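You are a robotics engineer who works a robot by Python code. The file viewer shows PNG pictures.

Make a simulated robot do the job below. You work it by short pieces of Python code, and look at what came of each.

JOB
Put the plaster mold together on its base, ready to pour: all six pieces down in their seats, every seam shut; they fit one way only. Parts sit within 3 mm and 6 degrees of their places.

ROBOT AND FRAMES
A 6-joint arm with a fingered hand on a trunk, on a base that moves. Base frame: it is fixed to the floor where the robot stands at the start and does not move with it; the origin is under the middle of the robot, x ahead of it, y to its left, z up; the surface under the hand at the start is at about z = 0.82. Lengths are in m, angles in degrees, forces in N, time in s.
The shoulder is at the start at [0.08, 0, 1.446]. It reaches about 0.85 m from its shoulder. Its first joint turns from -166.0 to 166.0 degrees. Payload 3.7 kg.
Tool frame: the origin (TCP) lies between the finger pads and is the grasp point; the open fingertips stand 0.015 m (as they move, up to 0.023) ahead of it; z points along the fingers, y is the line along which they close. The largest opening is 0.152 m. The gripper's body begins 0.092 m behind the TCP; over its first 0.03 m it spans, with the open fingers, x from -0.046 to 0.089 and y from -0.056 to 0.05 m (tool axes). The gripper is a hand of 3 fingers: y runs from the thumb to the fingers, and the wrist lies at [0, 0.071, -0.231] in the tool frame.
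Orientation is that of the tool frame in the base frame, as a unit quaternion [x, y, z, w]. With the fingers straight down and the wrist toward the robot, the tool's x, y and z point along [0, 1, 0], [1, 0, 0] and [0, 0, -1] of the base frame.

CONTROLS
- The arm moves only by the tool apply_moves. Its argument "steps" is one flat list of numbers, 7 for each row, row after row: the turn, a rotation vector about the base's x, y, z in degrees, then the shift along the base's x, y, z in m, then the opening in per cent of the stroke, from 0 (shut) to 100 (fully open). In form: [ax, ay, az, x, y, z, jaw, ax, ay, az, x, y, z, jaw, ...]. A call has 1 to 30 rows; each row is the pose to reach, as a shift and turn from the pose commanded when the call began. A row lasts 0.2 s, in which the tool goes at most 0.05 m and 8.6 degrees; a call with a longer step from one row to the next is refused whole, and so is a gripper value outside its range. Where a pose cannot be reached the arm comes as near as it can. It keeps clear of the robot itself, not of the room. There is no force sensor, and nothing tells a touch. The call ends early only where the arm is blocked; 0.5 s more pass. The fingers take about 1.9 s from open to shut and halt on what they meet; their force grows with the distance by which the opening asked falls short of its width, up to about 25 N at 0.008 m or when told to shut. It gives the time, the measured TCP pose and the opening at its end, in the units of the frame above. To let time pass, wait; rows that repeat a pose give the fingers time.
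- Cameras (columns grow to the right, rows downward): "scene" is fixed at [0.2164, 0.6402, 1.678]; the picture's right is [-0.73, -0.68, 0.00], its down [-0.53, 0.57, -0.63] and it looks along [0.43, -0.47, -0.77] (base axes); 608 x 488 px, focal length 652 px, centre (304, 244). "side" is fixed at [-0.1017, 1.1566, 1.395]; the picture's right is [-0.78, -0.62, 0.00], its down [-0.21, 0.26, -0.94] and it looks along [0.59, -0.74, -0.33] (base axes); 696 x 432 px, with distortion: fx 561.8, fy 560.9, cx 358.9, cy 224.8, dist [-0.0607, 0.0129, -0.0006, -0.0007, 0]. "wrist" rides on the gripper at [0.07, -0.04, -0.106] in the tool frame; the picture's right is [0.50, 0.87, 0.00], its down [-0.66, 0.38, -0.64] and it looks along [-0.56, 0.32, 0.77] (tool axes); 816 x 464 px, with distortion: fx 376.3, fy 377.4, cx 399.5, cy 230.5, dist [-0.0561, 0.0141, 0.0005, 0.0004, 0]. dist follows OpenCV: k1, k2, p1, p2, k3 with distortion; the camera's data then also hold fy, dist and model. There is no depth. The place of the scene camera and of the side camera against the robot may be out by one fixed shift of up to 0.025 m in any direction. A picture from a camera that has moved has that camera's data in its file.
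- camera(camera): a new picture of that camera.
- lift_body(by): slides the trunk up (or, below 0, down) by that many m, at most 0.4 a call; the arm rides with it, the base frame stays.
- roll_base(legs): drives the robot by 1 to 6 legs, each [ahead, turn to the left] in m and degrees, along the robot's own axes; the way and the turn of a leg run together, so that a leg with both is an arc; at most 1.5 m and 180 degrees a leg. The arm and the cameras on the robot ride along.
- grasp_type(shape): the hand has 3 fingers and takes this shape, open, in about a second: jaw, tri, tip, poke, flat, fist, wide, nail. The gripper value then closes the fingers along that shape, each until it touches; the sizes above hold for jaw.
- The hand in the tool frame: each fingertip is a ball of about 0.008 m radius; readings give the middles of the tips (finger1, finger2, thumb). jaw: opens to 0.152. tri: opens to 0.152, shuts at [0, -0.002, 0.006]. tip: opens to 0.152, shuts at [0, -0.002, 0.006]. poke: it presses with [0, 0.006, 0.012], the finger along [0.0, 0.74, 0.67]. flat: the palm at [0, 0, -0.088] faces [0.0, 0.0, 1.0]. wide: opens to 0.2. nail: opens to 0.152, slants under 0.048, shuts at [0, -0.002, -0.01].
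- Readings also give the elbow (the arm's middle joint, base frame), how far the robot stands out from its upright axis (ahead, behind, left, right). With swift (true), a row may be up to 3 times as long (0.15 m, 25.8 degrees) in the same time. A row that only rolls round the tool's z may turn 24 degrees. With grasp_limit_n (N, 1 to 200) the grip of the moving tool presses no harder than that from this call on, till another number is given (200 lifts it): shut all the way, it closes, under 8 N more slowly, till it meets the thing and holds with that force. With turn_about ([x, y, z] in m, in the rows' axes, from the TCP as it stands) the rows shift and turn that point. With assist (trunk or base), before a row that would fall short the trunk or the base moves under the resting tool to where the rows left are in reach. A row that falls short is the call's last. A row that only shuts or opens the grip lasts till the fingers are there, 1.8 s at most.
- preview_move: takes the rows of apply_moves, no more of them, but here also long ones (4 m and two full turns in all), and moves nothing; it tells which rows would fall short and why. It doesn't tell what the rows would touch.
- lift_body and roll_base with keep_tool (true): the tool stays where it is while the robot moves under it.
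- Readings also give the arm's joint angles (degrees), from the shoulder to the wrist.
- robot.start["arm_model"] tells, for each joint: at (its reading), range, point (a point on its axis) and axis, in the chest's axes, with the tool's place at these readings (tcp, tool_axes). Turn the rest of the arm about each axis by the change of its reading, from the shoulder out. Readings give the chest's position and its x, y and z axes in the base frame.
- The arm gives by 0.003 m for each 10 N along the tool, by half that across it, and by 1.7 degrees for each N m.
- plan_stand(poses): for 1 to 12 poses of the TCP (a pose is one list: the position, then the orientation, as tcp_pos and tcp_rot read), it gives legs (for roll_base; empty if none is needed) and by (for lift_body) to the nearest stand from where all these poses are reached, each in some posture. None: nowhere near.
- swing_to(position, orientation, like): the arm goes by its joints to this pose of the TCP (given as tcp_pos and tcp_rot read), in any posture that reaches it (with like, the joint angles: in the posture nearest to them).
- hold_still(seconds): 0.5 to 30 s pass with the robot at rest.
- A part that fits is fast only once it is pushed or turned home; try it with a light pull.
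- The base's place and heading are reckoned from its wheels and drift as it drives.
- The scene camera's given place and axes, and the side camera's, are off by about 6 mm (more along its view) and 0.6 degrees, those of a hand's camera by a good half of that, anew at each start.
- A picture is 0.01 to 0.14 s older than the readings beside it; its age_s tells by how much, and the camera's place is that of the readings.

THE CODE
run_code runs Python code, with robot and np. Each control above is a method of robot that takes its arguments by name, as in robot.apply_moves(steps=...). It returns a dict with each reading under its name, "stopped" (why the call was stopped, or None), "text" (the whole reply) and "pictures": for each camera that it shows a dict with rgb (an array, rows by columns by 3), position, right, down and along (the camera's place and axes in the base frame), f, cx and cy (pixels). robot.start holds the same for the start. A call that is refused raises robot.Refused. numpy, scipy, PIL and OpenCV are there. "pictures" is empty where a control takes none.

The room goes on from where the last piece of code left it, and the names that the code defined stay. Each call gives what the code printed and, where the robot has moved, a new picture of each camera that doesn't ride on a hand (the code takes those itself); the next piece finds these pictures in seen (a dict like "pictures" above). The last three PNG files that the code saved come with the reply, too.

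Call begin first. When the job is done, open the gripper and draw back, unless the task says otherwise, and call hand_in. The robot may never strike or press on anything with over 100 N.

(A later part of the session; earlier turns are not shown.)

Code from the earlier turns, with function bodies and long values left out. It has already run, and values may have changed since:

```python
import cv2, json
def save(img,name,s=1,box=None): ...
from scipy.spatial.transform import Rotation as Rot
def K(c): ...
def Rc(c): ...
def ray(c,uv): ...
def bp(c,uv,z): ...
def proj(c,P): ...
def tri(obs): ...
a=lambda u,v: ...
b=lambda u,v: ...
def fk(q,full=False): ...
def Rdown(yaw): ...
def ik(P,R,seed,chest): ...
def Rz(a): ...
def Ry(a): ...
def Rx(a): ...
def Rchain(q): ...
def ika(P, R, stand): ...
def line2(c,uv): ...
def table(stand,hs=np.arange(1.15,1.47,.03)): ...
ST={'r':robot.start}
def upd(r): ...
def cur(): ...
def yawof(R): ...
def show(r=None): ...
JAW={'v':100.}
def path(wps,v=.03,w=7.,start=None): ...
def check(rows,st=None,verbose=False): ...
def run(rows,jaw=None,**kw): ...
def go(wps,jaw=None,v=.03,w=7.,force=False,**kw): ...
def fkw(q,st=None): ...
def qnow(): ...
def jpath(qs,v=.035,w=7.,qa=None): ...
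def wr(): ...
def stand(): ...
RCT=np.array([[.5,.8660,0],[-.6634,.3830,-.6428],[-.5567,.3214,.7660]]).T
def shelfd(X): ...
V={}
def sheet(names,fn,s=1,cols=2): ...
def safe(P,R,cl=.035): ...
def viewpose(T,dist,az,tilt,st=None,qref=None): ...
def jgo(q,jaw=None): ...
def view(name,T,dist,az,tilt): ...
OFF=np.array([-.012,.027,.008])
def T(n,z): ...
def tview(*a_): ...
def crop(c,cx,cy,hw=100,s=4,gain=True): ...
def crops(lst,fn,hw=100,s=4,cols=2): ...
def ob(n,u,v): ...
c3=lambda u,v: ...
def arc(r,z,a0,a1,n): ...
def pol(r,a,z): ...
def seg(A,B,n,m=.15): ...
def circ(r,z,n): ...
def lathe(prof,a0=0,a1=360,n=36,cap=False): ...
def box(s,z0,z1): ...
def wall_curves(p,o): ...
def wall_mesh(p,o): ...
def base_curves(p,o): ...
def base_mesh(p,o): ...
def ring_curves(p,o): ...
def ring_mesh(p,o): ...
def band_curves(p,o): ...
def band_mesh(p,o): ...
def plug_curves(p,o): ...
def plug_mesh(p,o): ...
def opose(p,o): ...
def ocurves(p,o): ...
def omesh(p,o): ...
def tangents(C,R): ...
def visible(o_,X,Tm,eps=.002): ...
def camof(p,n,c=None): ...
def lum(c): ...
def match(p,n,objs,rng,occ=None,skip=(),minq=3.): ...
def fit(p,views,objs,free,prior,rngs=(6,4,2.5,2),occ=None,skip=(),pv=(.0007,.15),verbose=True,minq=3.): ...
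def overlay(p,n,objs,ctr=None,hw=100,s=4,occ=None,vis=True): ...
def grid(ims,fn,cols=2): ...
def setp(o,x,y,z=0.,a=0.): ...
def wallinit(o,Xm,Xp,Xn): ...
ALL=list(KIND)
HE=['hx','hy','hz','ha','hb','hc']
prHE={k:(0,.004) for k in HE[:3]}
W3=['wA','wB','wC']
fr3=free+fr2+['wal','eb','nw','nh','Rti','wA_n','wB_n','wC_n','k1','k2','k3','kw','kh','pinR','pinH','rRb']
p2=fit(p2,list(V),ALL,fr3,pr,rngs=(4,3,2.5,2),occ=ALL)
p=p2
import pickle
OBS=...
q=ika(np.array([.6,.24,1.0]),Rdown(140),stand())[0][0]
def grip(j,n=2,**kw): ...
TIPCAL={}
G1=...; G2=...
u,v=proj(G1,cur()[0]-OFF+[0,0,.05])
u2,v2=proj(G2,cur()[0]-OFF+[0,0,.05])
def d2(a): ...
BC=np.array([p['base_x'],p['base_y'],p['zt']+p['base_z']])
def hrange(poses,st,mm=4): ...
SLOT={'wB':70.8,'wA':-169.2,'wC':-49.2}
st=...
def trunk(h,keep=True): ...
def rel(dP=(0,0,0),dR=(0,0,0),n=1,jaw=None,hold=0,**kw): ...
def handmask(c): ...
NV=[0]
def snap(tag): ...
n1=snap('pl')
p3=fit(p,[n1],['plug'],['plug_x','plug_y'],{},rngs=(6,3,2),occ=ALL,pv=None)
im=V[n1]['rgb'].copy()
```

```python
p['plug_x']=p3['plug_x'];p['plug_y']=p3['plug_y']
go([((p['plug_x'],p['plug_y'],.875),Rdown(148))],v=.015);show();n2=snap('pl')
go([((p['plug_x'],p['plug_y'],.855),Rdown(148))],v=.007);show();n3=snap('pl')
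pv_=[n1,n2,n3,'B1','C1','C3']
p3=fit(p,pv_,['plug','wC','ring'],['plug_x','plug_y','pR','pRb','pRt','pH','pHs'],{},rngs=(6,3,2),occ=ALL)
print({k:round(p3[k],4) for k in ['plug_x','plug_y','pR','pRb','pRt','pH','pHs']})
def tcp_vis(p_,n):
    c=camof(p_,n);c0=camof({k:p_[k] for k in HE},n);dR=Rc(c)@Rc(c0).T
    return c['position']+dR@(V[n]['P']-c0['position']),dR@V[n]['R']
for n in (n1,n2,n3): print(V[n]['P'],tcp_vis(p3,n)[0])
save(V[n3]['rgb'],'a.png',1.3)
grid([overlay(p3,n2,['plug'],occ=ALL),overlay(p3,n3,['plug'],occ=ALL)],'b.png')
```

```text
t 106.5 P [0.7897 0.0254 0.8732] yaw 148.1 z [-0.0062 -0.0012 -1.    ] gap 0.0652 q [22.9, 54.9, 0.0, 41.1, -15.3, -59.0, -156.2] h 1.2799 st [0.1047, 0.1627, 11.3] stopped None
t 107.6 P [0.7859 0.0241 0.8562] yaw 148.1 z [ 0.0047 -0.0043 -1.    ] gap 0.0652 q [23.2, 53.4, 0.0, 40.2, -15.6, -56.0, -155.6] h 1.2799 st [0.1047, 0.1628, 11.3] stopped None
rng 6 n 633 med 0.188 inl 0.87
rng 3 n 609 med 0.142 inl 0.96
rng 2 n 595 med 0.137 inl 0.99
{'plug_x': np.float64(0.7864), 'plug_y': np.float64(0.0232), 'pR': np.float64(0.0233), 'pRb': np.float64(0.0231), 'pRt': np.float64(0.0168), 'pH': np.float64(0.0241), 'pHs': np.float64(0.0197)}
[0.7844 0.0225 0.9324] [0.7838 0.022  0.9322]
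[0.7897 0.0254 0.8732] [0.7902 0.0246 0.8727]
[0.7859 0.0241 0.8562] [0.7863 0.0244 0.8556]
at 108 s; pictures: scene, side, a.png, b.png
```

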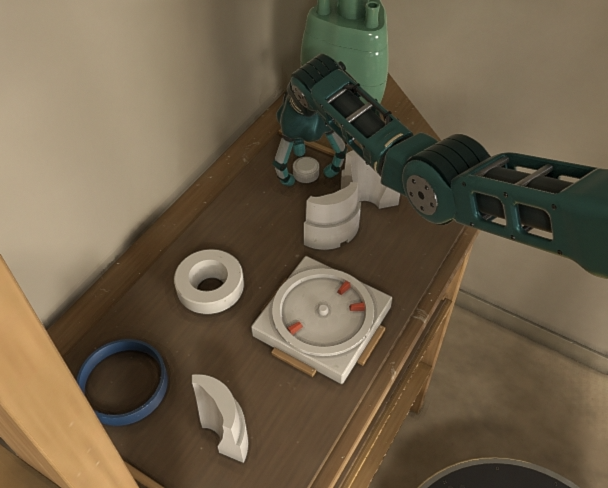

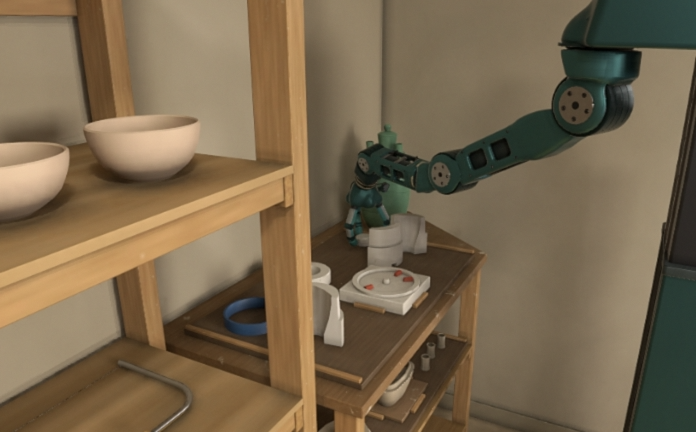

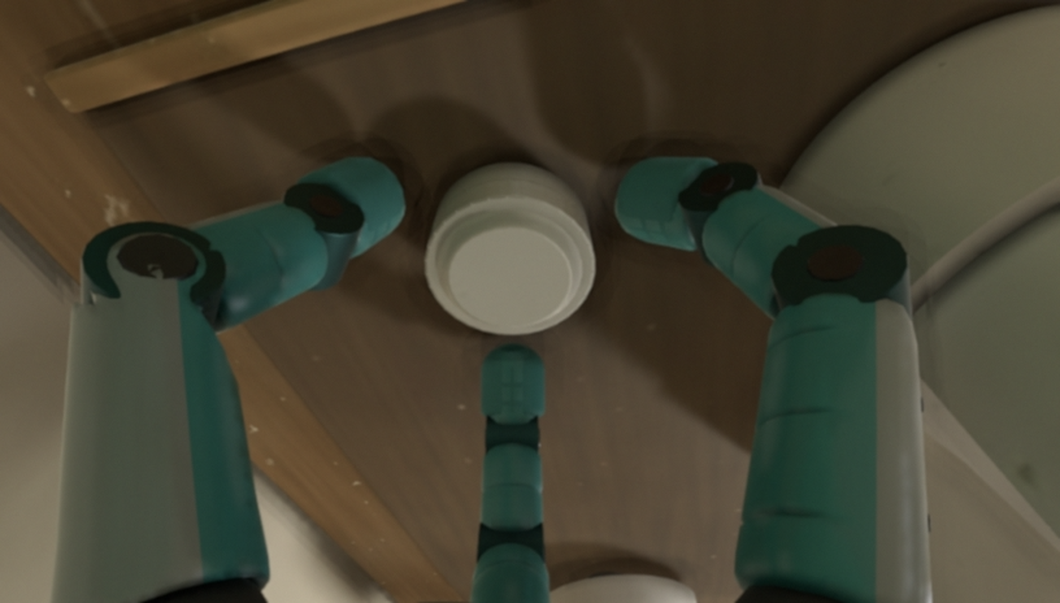

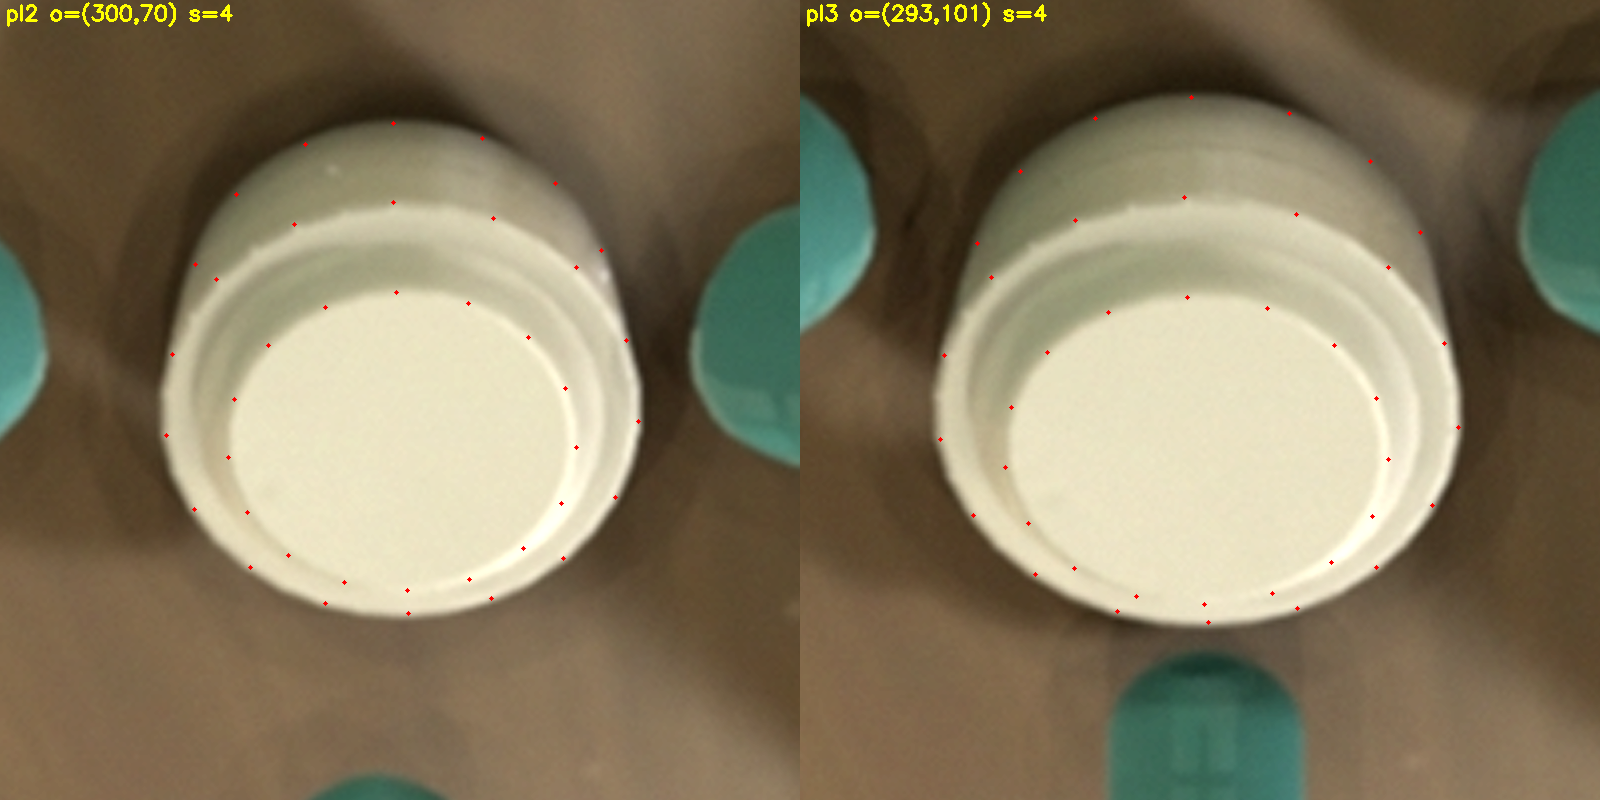

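```python
for k in ['plug_x','plug_y','pR','pRb','pRt','pH','pHs']: p[k]=p3[k]
rel((0,-.001,-.0043),n=2);show()
r=grip(0,n=3,grasp_limit_n=12);show();print(r['fingertips'])
n4=snap('pl')
rel((0,0,.03),n=5);show();print(ST['r']['fingertips'])
n5=snap('pl')
def inhand(p_,o,n):
    t,R=opose(p_,o);P_,R_=tcp_vis(p_,n);return R_.T@(t-P_),R_.T@R
def setpose(p_,o,t,R):
    z=R[:,2];ax=np.cross([0,0,1.],z);s=np.linalg.norm(ax);rv=ax/max(s,1e-12)*np.arcsin(min(s,1))
    Ra=Rot.from_rotvec(-rv).as_matrix()@R
    p_.update({o+'_x':t[0],o+'_y':t[1],o+'_z':t[2]-p_['zt'],o+'_rx':np.degrees(rv[0]),o+'_ry':np.degrees(rv[1]),o+'_a':np.degrees(np.arctan2(Ra[1,0],Ra[0,0]))})
def K6(o,yaw=True): return [o+k for k in ('_x','_y','_z','_rx','_ry')+(('_a',) if yaw else ())]
def heldfit(o,n,IH,sig=(.002,1.5),rngs=(8,5,3,2),others=(),pv=None,verbose=False):
    p_=dict(p);P_,R_=V[n]['P'],V[n]['R'];setpose(p_,o,P_+R_@IH[0],R_@IH[1]);fr=K6(o,o in W3)
    pr={k:(p_[k],sig[0] if k[-2:] in('_x','_y','_z') else sig[1]) for k in fr}
    return fit(p_,[n],[o]+list(others),fr,pr,rngs=rngs,occ=ALL,pv=pv,verbose=verbose)
IH=inhand(p,'plug',n4);print(IH[0])
for n in (n4,n5):
    p3=heldfit('plug',n,IH,verbose=True);ih=inhand(p3,'plug',n);print(ih[0],ih[1][:,2],[round(p3[k],4) for k in K6('plug',False)])
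grid([overlay(p3,n5,['plug'],occ=ALL)],'b.png',1)
```

```text
t 108.3 P [0.7871 0.0214 0.8527] yaw 147.9 z [ 0.0074 -0.0051 -1.    ] gap 0.0652 q [23.4, 53.6, 0.0, 38.9, -15.6, -54.9, -155.5] h 1.2799 st [0.1047, 0.1627, 11.3] stopped None
t 110.3 P [0.787  0.0217 0.8522] yaw 147.9 z [ 0.0074 -0.0051 -1.    ] gap 0.0432 q [23.3, 53.6, 0.0, 38.9, -15.6, -54.8, -155.5] h 1.2799 st [0.1047, 0.1627, 11.3] stopped None
[[0.025, 0.014, 0.0054], [-0.0261, 0.0156, 0.0067], [0.0004, -0.0284, 0.0054]]
t 111.7 P [0.7873 0.0214 0.8818] yaw 147.9 z [ 0.0074 -0.0051 -1.    ] gap 0.0432 q [23.4, 53.3, 0.0, 46.0, -14.5, -61.4, -157.6] h 1.2799 st [0.1047, 0.1627, 11.3] stopped None
[[0.025, 0.014, 0.0054], [-0.0261, 0.0156, 0.0067], [0.0004, -0.0284, 0.0054]]
[-0.001   0.0015  0.0197]
rng 8 n 30 med 0.346 inl 0.77
rng 5 n 30 med 0.237 inl 0.9
rng 3 n 30 med 0.218 inl 0.97
rng 2 n 29 med 0.183 inl 1.0
[-0.0008  0.0029  0.0192] [-0.0015 -0.0086 -1.    ] [np.float64(0.7851), np.float64(0.0238), np.float64(0.0005), np.float64(-0.0983), np.float64(0.0419)]
rng 8 n 30 med 0.266 inl 0.77
rng 5 n 29 med 0.246 inl 0.9
rng 3 n 30 med 0.164 inl 0.97
rng 2 n 29 med 0.144 inl 1.0
[0.0002 0.001  0.0178] [ 0.0004 -0.0113 -0.9999] [np.float64(0.7865), np.float64(0.0216), np.float64(0.0315), np.float64(0.0762), np.float64(0.115)]
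at 112 s; pictures: scene, side, b.png
```

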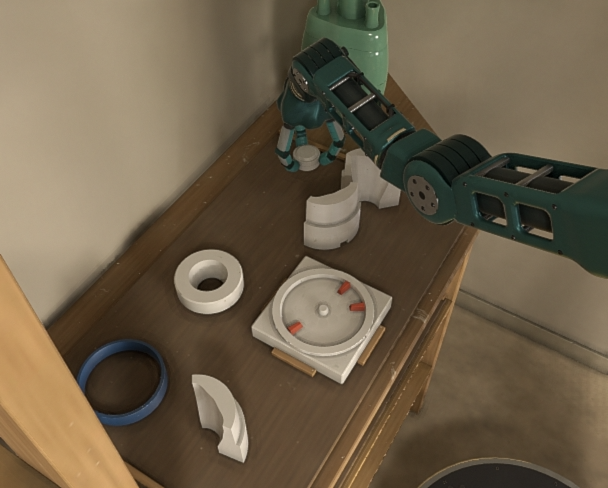

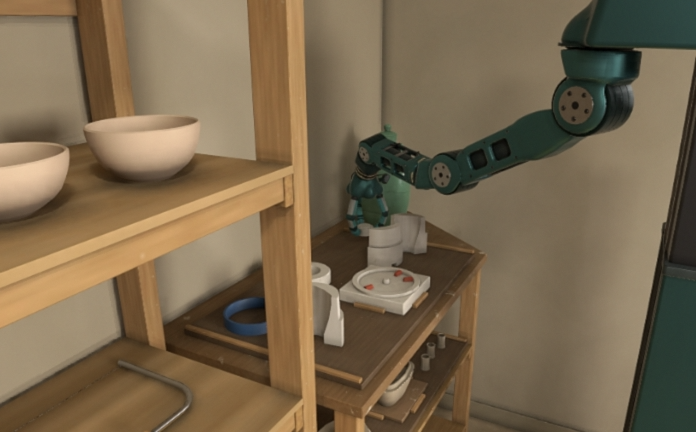

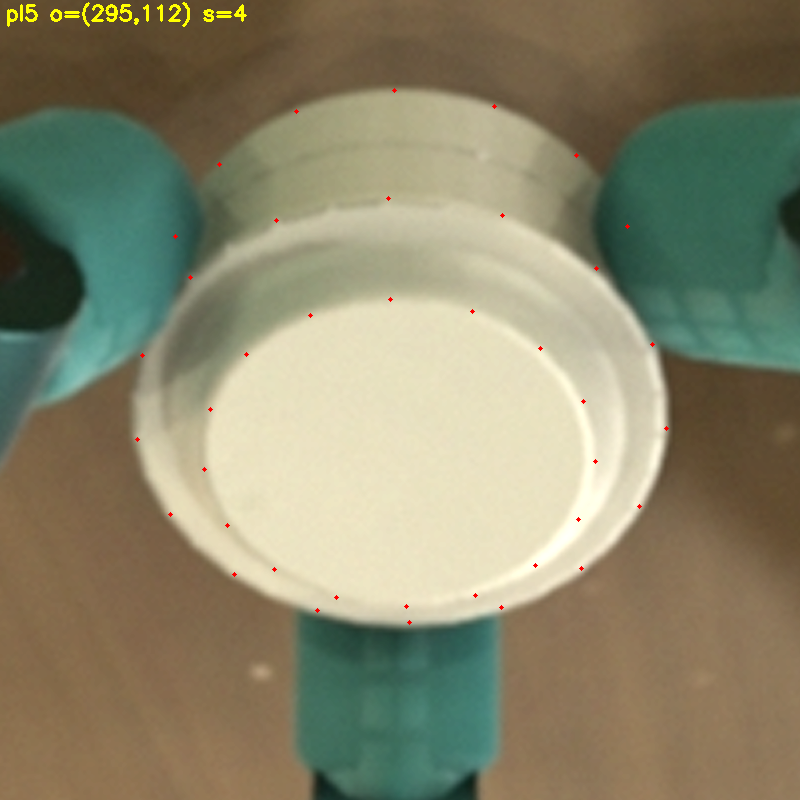

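```python
A_=[]
for n,c in V.items():
    u,_,vt=np.linalg.svd(Rc(c));A_.append(np.r_[c['R'].T@(c['position']-c['P'])*1000,np.degrees(Rot.from_matrix(c['R'].T@u@vt@RCT.T).as_rotvec())])
A_=np.array(A_);print(A_.round(2));print(A_.mean(0),A_.std(0))
print(V[n4]['position'],V[n5]['position'],V[n3]['position'])
print(V[n4]['along'],V[n5]['along'],V[n3]['along'])
r=robot.camera(camera='wrist');print(r['text']);print(r['pictures']['wrist']['position'])
```

```text
[[  68.98  -38.88 -105.38   -0.08    0.01    0.17]
 [  70.03  -39.84 -105.68    0.05   -0.17   -0.04]
 [  69.32  -41.99 -106.17    0.01   -0.13    0.11]
 [  69.31  -39.62 -106.14   -0.07   -0.01    0.  ]
 [  69.43  -41.01 -106.35   -0.03   -0.04   -0.04]
 [  69.41  -42.25 -105.97   -0.14   -0.05   -0.07]
 [  70.1   -40.41 -105.66   -0.08   -0.08   -0.15]
 [  70.28  -40.15 -104.92    0.05   -0.12   -0.01]
 [  69.26  -40.53 -105.94   -0.01   -0.16   -0.03]
 [  69.8   -39.22 -107.      0.04   -0.09    0.15]
 [  69.06  -41.98 -106.63    0.06    0.07    0.09]
 [  70.41  -39.13 -105.58    0.03   -0.17   -0.01]
 [  69.29  -41.58 -106.19    0.06   -0.15    0.01]
 [  71.1   -41.61 -106.58   -0.08   -0.05    0.07]
 [  67.83  -42.63 -105.76   -0.23   -0.1    -0.04]
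 [  71.16  -39.98 -105.24    0.07   -0.21   -0.04]
 [  69.33  -40.74 -105.34   -0.2    -0.05    0.02]
 [  67.59  -41.16 -105.15    0.15   -0.02   -0.04]
 [  69.19  -38.59 -106.99    0.1     0.04    0.07]
 [  70.59  -40.35 -105.27    0.02   -0.14    0.08]
 [  69.23  -38.91 -104.23   -0.16   -0.12   -0.12]
 [  70.35  -40.92 -105.81   -0.12   -0.11   -0.16]]
[  69.5929  -40.5211 -105.8169   -0.0252   -0.0835    0.0007] [0.8651 1.1534 0.6608 0.0993 0.0713 0.0865]
[ 0.7824 -0.0571  0.9568] [ 0.7838 -0.0594  0.988 ] [ 0.7823 -0.0567  0.9618]
[ 0.0269  0.641  -0.7671] [ 0.0268  0.6407 -0.7673] [ 0.0275  0.6406 -0.7674]
taken
[ 0.7838 -0.0594  0.988 ]
at 112 s; pictures: none, as the robot has not moved
```

```python
CT0=np.array([.0697,-.0403,-.1058]);RCT0=Rot.from_rotvec(np.radians(A_.mean(0)[3:])).as_matrix()@RCT
u,_,vt=np.linalg.svd(RCT0);RCT0=u@vt
def fuse(c):
    if c.get('fused'): return c
    u,_,vt=np.linalg.svd(Rc(c));R2=u@vt@RCT0.T;P2=c['position']-R2@CT0
    Rf=Rot.from_rotvec(.6*Rot.from_matrix(R2@c['R'].T).as_rotvec()).as_matrix()@c['R'];Pf=(P2+c['P'])/2
    c['Praw']=c['P'];c['P'],c['R']=Pf,Rf;c['position']=Pf+Rf@CT0;c['right'],c['down'],c['along']=(Rf@RCT0).T;c['fused']=True;return c
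for n in V: fuse(V[n])
def wr():
    r=robot.camera(camera='wrist');c=dict(r['pictures']['wrist']);c['P'],c['R']=cur();return fuse(c)
V['g20']['mask']=handmask(V['g20'])
CALV=[n for n in V if n not in (n4,n5)]
pr=dict(prHE);pr.update({'eb':(0,1),'nw':(7.5,3),'kw':(4,2),'wal':(60,2)})
p2=fit(p,CALV,ALL,fr3,pr,rngs=(4,3,2),occ=ALL,pv=(.0006,.08))
for k in fr3: print(k,round(p2[k],4),end=' | ')
print();print(np.array([[p2[f'{n}_t{i}']*1000 for i in range(3)]+[p2[f'{n}_r{i}'] for i in range(3)] for n in CALV]).std(0))
p=p2;BC=np.array([p['base_x'],p['base_y'],p['zt']+p['base_z']])
IH=inhand(p,'plug',n4);print(IH[0])
for n in (n4,n5):
    p3=heldfit('plug',n,IH);ih=inhand(p3,'plug',n);print(ih[0],ih[1][:,2])
IH=ih
go([((.787,.0215,.99),Rdown(148))],v=.02);go([((.74,.09,1.0),Rdown(148))]);trunk(1.36);go([((.66,.18,1.0),Rdown(150))]);trunk(1.42)
go([((*BC[:2],1.0),Rdown(152)),((*BC[:2],.93),Rdown(152))],v=.02);show()
n6=snap('pl');save(V[n6]['rgb'],'a.png',1.5)
```

```text
rng 4 n 4274 med 0.167 inl 0.91
rng 3 n 4192 med 0.148 inl 0.93
rng 2 n 4083 med 0.129 inl 0.97
hx 0.0022 | hy -0.0005 | hz -0.0003 | ha 0.3259 | hb 0.0302 | hc -0.1496 | zt 0.8326 | Rb 0.0599 | Rsh 0.0599 | Rs 0.054 | Rt 0.0518 | Hs 0.0546 | H 0.0995 | Ri 0.0247 | bS 0.0765 | rimRo 0.0746 | rimRi 0.0634 | rimH 0.0063 | base_x 0.5573 | base_y 0.2395 | base_z 0.027 | base_a 10.8443 | wA_x 0.5479 | wA_y 0.4913 | wA_a -100.778 | wB_x 0.6868 | wB_y 0.0889 | wB_a 157.9081 | wC_x 0.6494 | wC_y 0.0226 | wC_a -63.9277 | ring_x 0.7268 | ring_y 0.312 | rRo 0.05 | rRi 0.03 | rHb 0.0086 | rRbi 0.022 | rH 0.0354 | band_x 0.6956 | band_y 0.5061 | dRo 0.0602 | dRi 0.0562 | dRbo 0.0606 | dRbi 0.0552 | dH 0.0233 | plug_x 0.7865 | plug_y 0.0232 | pRt 0.0165 | pR 0.0233 | pRb 0.0231 | pH 0.0235 | pHs 0.0197 | wal 59.4834 | eb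 0.4737 | nw 7.5745 | nh 0.0091 | Rti 0.0445 | wA_n 37.5167 | wB_n 7.5668 | wC_n -37.3361 | k1 67.7149 | k2 -97.6929 | k3 -142.7399 | kw 3.2379 | kh 0.0085 | pinR 0.0057 | pinH 0.0098 | rRb 0.0519 | 
[0.3923 0.3162 0.3814 0.0364 0.0255 0.033 ]
[-0.0008  0.0005  0.0188]
[-0.0003  0.001   0.0178] [-0.0036 -0.0059 -1.    ]
[-0.0004  0.001   0.0179] [-0.0029 -0.0081 -1.    ]
t 121.8 P [0.5569 0.2394 0.9304] yaw 152.3 z [ 0.0024  0.0038 -1.    ] gap 0.0416 q [-5.4, 6.6, 0.0, 107.1, -26.8, -83.4, -139.8] h 1.4222 st [0.1047, 0.1628, 11.3] stopped None
at 122 s; pictures: scene, side, a.png
```

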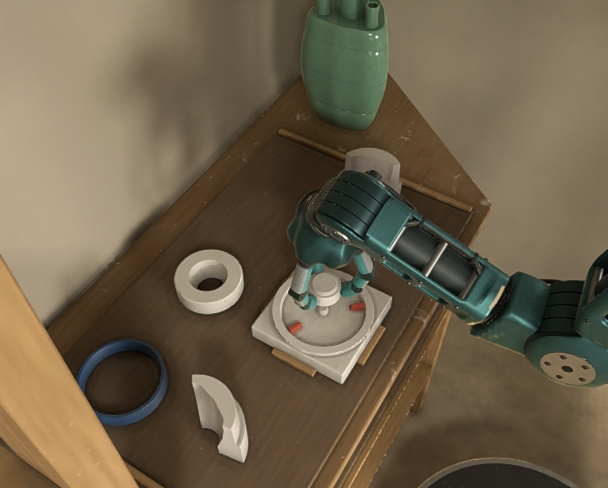

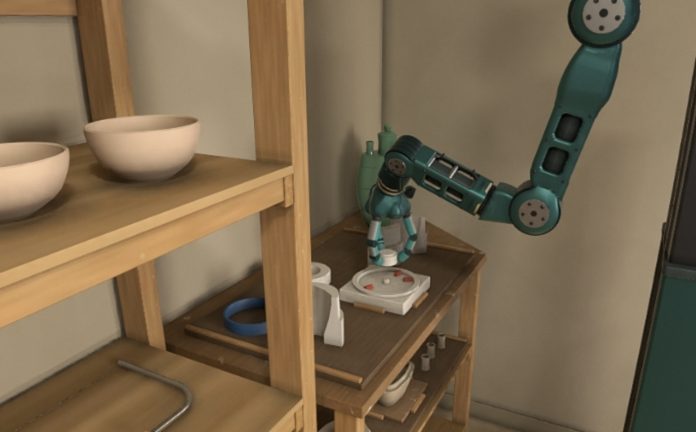

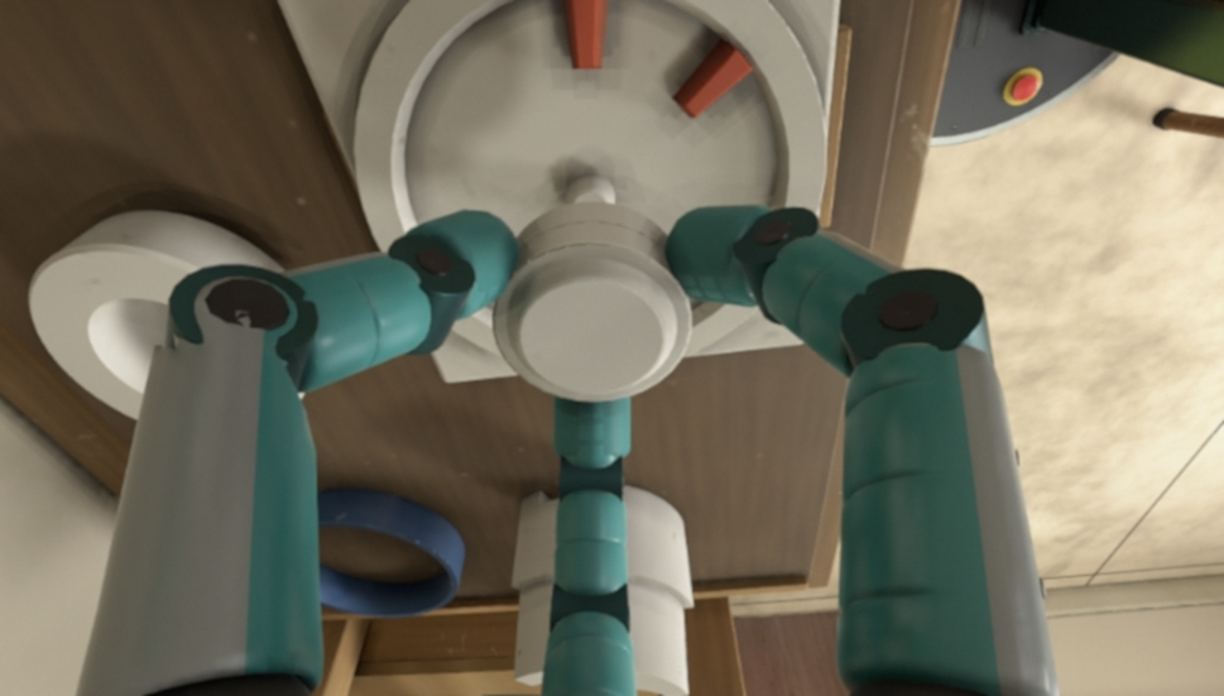

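```python
def measure(o,tag='m',others=('base',),sig=(.0015,1.),rngs=(6,4,2.5,2)):
    global pm,IHm
    n=snap(tag);pm=heldfit(o,n,IH,sig=sig,others=others,pv=(.0007,.1),rngs=rngs);t,R=opose(pm,o);IHm=inhand(pm,o,n)
    d=t-BC;print(n,'off mm',(d*1000).round(2),'tilt',round(pm[o+'_rx'],2),round(pm[o+'_ry'],2),'yaw',round(pm[o+'_a'],2),'| inhand',(IHm[0]*1000).round(1),'cam corr',np.array([pm[f'{n}_t{i}']*1000 for i in range(3)]).round(1),'tcp',V[n]['P'])
    return n,d
n,d=measure('plug',others=('base','ring'))
rel((-d[0],-d[1],.016-d[2]),n=6,hold=1)
n,d=measure('plug',others=('base','ring'))
grid([overlay(pm,n,['plug','base'],occ=ALL,hw=200,s=3)],'b.png',1)
```

```text
m7 off mm [-1.5   0.41 51.88] tilt -0.59 0.18 yaw 4.27 | inhand [-0.2  0.7 18. ] cam corr [-0.4 -0.3 -0.1] tcp [0.5567 0.2396 0.9296]
m8 off mm [ 0.27  0.14 16.45] tilt -0.44 0.07 yaw 4.29 | inhand [-0.3  0.7 18.1] cam corr [-0.4 -0.3 -0.6] tcp [0.5584 0.2392 0.8948]
at 124 s; pictures: scene, side, b.png
```

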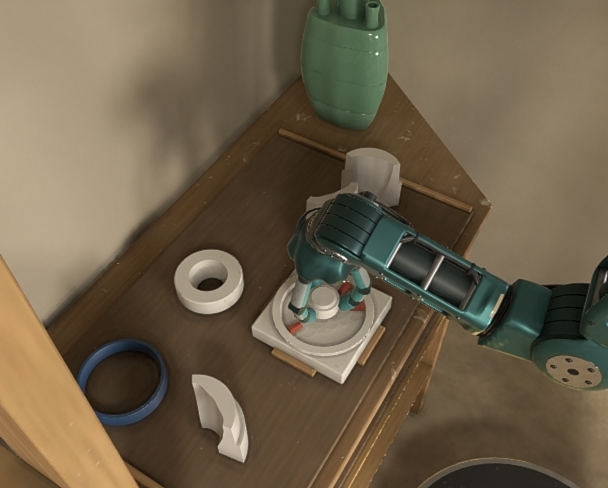

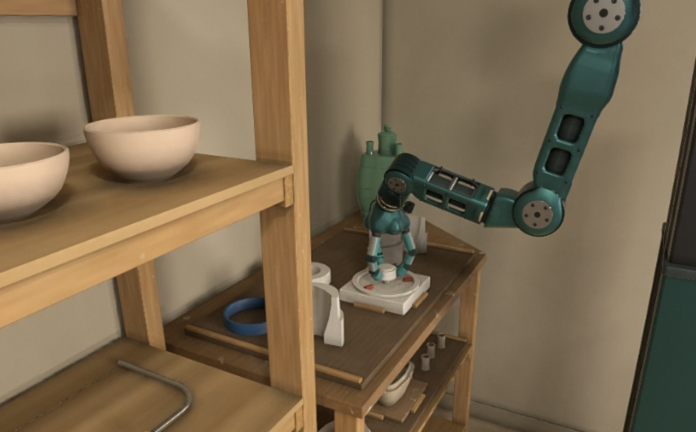

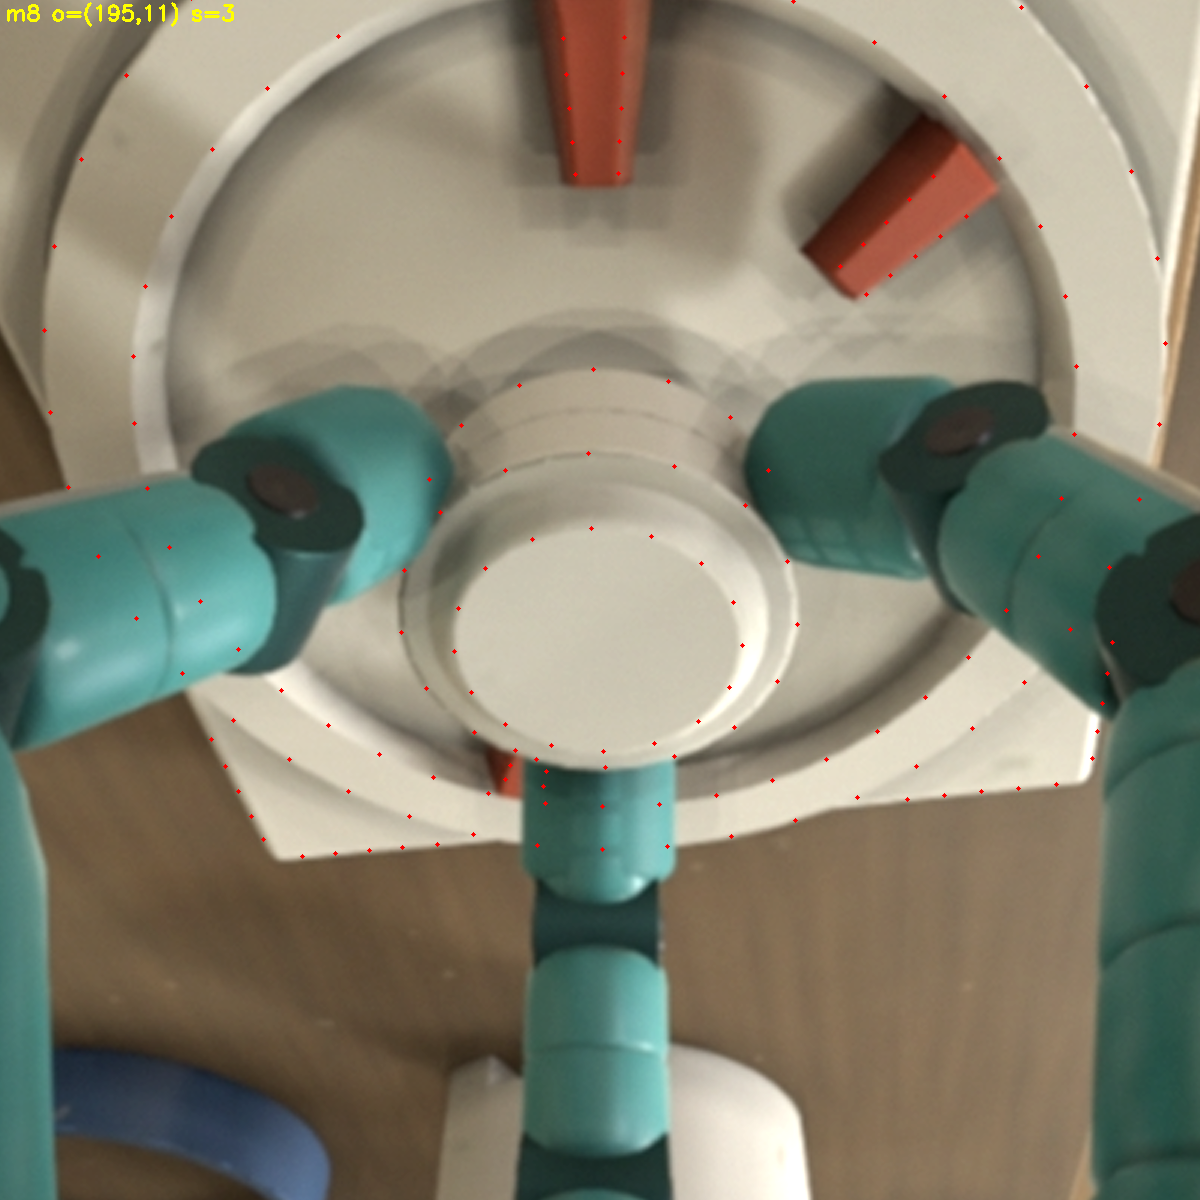

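```python
IH=IHm
rel((-d[0],-d[1],-.0095),n=5,hold=1)
n,d=measure('plug',others=('base','ring'))
if d[2]<.0085 and abs(IHm[0][2]-IH[0][2])<.001:
    rel((-d[0]*.5,-d[1]*.5,-d[2]+.0005),n=5,hold=1)
    n,d=measure('plug',others=('base','ring'))
show()
grid([overlay(pm,n,['plug','base'],occ=ALL,hw=200,s=3)],'b.png',1)
```

```text
m9 off mm [0.36 0.31 7.24] tilt -0.56 0.25 yaw 4.33 | inhand [-0.3  0.7 18.1] cam corr [-0.3  0.1  0. ] tcp [0.5585 0.2389 0.885 ]
m10 off mm [-0.04 -0.69  0.9 ] tilt -0.7 0.41 yaw 4.31 | inhand [-0.5  0.9 18.2] cam corr [-0.6 -0.1 -0.8] tcp [0.5585 0.238  0.8796]
t 127.1 P [0.5576 0.2383 0.8791] yaw 152.3 z [ 0.0051  0.0031 -1.    ] gap 0.0421 q [-5.1, 5.2, 0.0, 97.7, -27.7, -73.5, -134.9] h 1.4222 st [0.1047, 0.1628, 11.3] stopped None
at 127 s; pictures: scene, side, b.png
```

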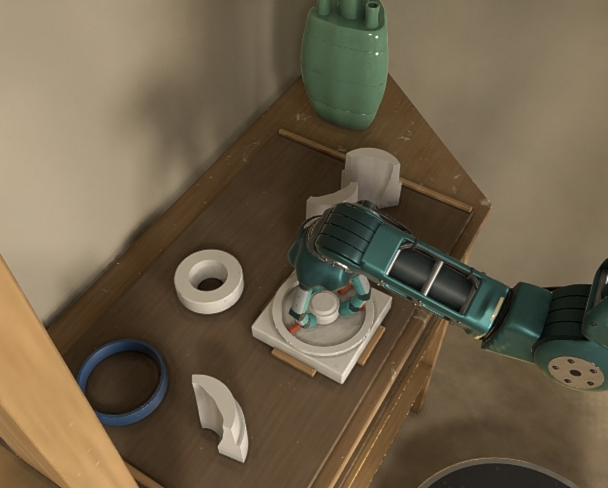

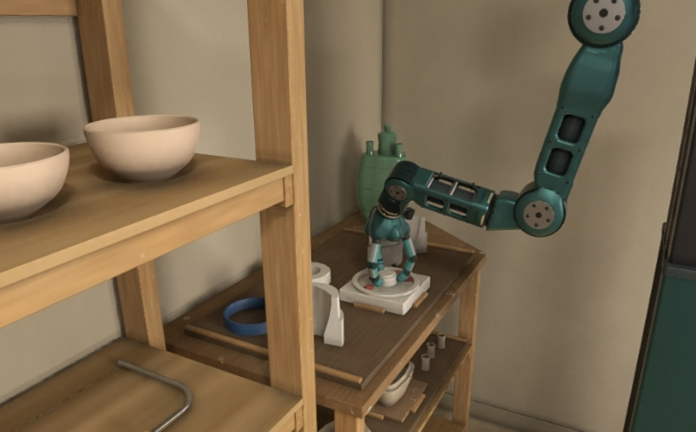

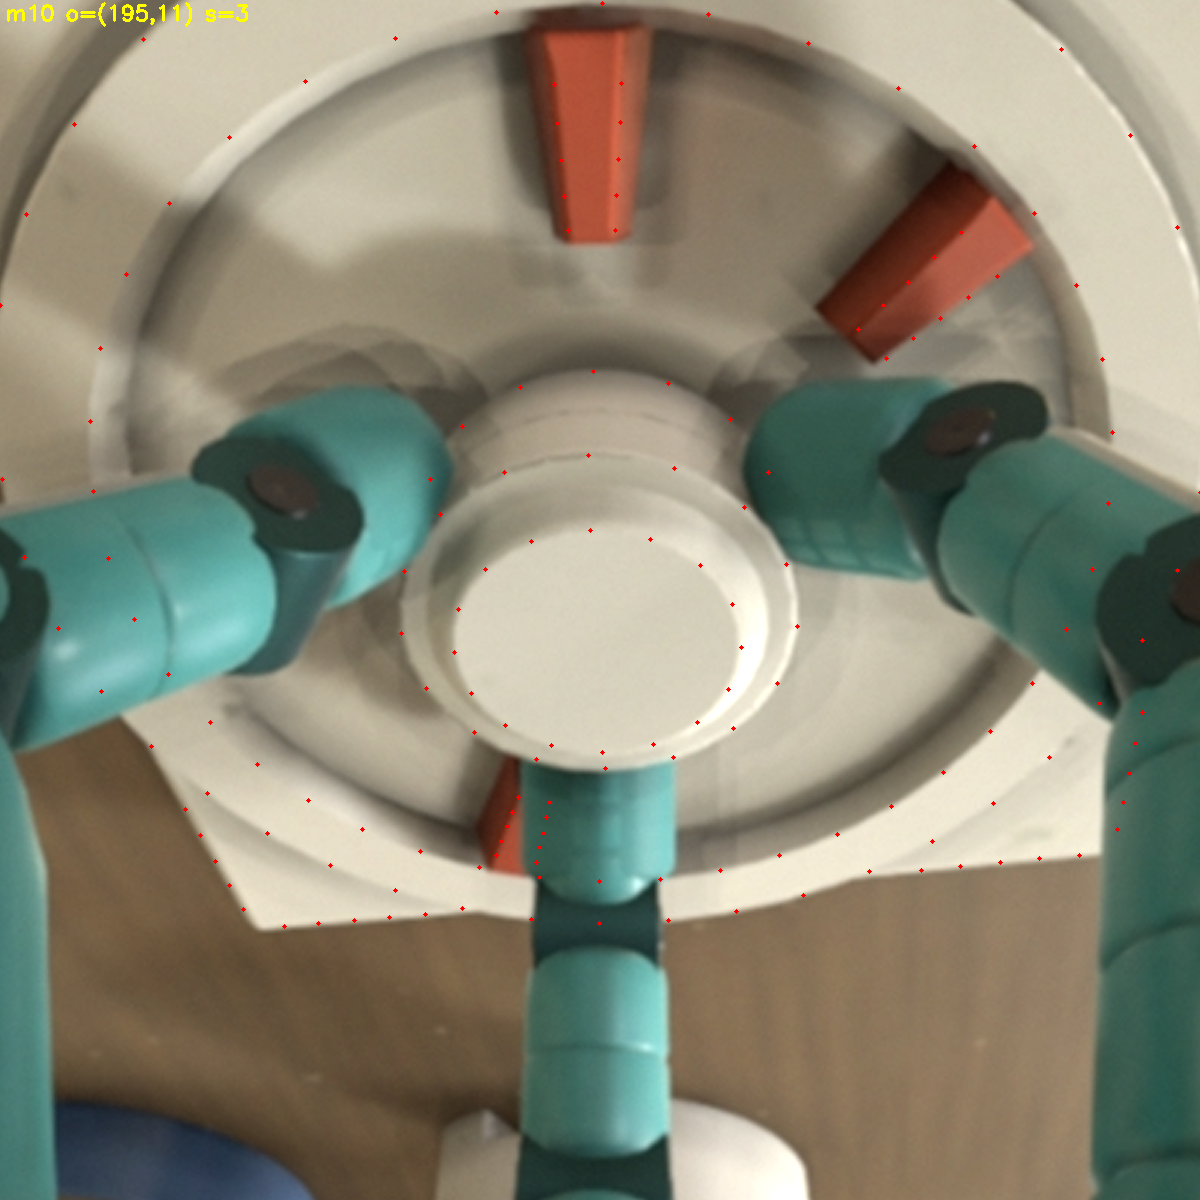

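```python
rel((0,.0006,-.0015),n=2,hold=1)
n,d=measure('plug',others=('base','ring'))
grip(37,n=3);na=snap('a')
rel((0,0,.05),n=5,hold=1);nb=snap('a')
grip(60);go([((*BC[:2],.98),Rdown(125))]);nc=snap('a')
p_=dict(p);setpose(p_,'plug',BC,np.eye(3))
p3=fit(p_,[na,nb,nc],['plug','base','ring'],K6('plug',False),{},rngs=(5,3,2),occ=ALL,pv=(.0006,.08))
print((opose(p3,'plug')[0]-BC)*1000,p3['plug_rx'],p3['plug_ry'])
grid([overlay(p3,n,['plug','base'],occ=ALL,hw=133.4,s=3)[:800,:800] for n in (nb,nc)],'b.png',2)
```

```text
m11 off mm [-0.32 -0.18  0.83] tilt -0.68 0.35 yaw 4.35 | inhand [-0.6  1.  17.9] cam corr [-0.7 -0.1 -0.8] tcp [0.5582 0.2384 0.8793]
rng 5 n 481 med 0.2 inl 0.89
rng 3 n 476 med 0.18 inl 0.94
rng 2 n 468 med 0.179 inl 0.96
[-0.2861  0.1971  0.4784] -0.5343818015747871 0.20408197982063592
at 133 s; pictures: scene, side, b.png
```

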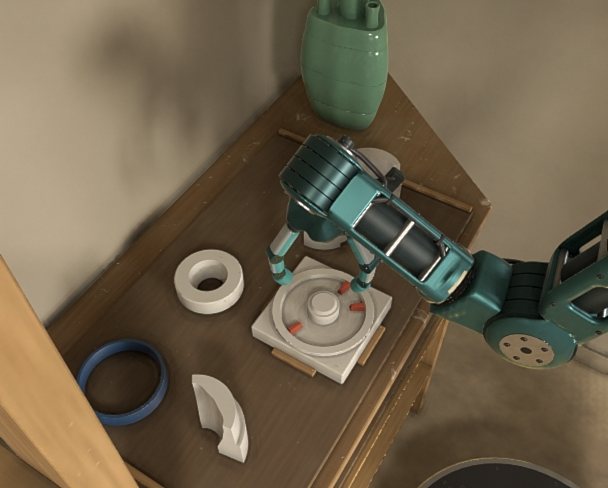

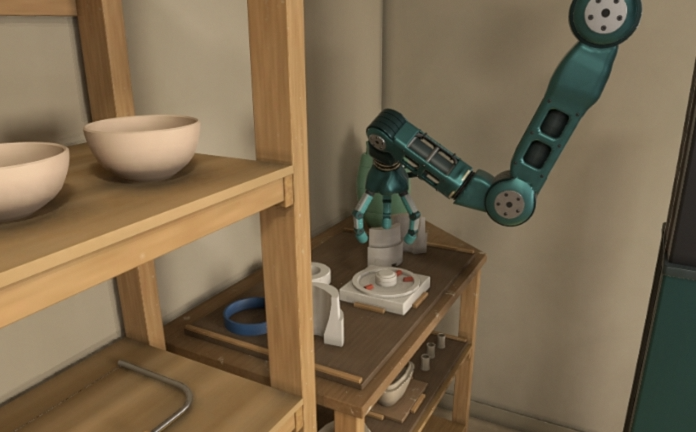

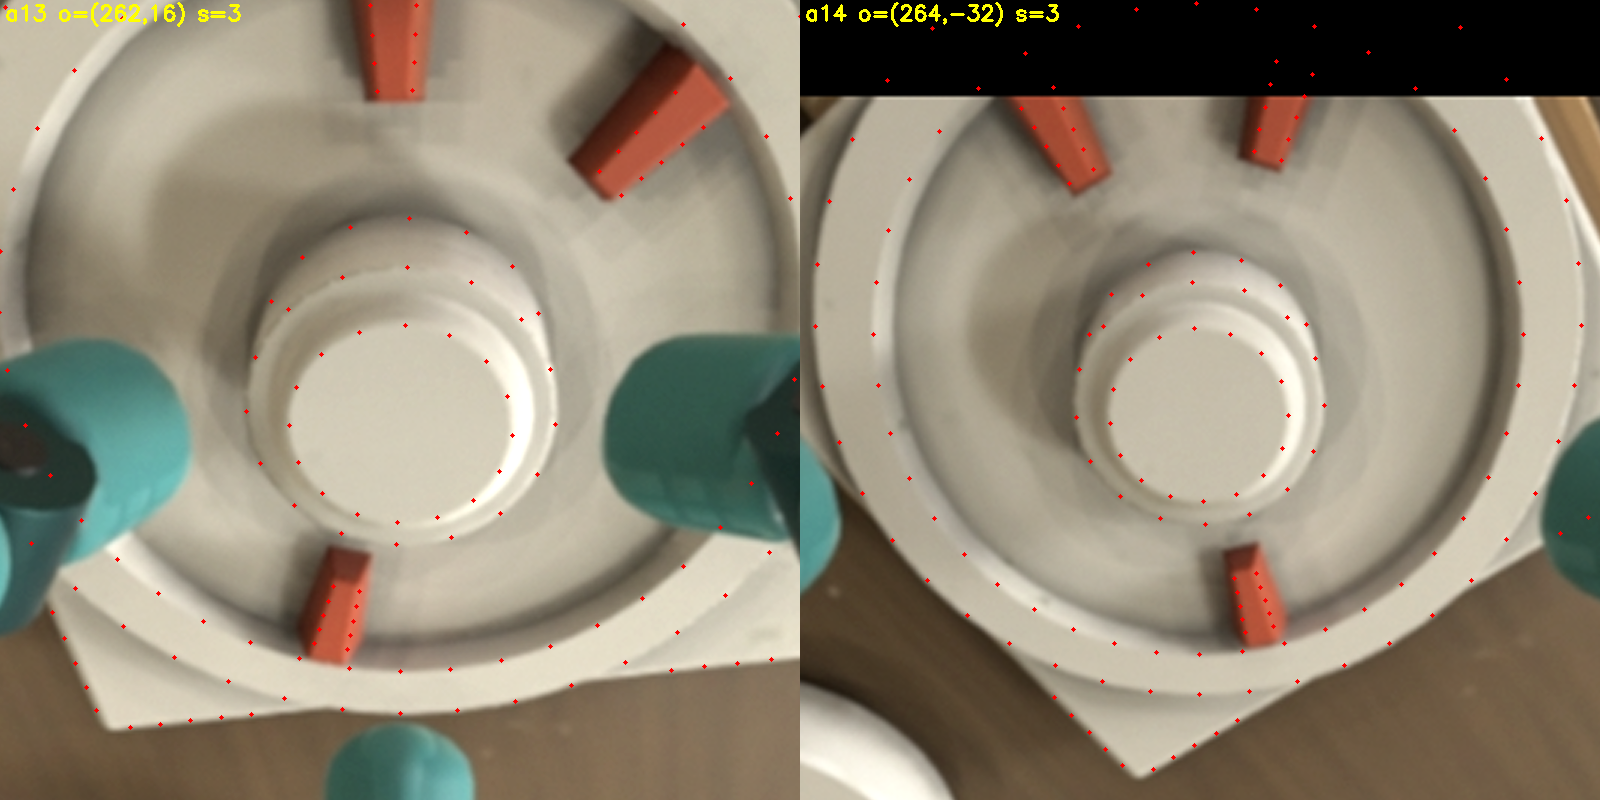

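```python
setpose(p,'plug',opose(p3,'plug')[0],np.eye(3));OBS.pop('plug');OBS['base']=(.557,.24,.11,.885)
def rect(n,o,z,s=6000,half=.065,p_=None):
    p_=p_ or p;t,R=opose(p_,o);c=camof(p_,n);N=int(2*half*s)
    gx,gy=np.meshgrid(np.arange(N)/s-half+.02,half-np.arange(N)/s)
    uv=proj(c,np.c_[gx.ravel(),gy.ravel(),np.full(N*N,z)]@R.T+t).reshape(N,N,2).astype(np.float32)
    im=cv2.remap(V[n]['rgb'],uv[...,0],uv[...,1],cv2.INTER_CUBIC);im=np.clip(im*(240/np.percentile(im,99)),0,255).astype(np.uint8)
    for k in range(-6,9):
        x=int((k*.01+half-.02)*s);y=int((half-k*.01)*s)
        cv2.line(im,(x,0),(x,N),(255,0,0) if k==0 else (0,120,255),1);cv2.line(im,(0,y),(N,y),(255,0,0) if k==0 else (0,120,255),1)
    cv2.putText(im,n+' '+o,(5,20),0,.7,(255,255,0),2);return im
grid([rect('C1','wC',p['H']),rect('B2','wB',p['H']),rect('A3','wA',p['H']),rect('B2','wC',p['H'])],'a.png')
def rectseam(n,o,sg,s=6000):
    t,R=opose(p,o);c=camof(p,n);N=780
    gr,gz=np.meshgrid(np.arange(N)/s-.02,.115-np.arange(N)/s);a=np.radians(sg*p['wal'])
    uv=proj(c,np.c_[gr.ravel()*np.cos(a),gr.ravel()*np.sin(a),gz.ravel()]@R.T+t).reshape(N,N,2).astype(np.float32)
    im=cv2.remap(V[n]['rgb'],uv[...,0],uv[...,1],cv2.INTER_CUBIC);im=np.clip(im*(240/np.percentile(im,99)),0,255).astype(np.uint8)
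    for k in range(0,11):
        x=int((k*.01+.02)*s);y=int((.115-k*.01)*s)
        cv2.line(im,(x,0),(x,N),(255,0,0) if k==0 else (0,120,255),1);cv2.line(im,(0,y),(N,y),(255,0,0) if k==0 else (0,120,255),1)
    return im
grid([rectseam('B3','wB',-1),rectseam('B1','wC',-1)],'b.png')
```

```text
at 133 s; pictures: a.png, b.png
```

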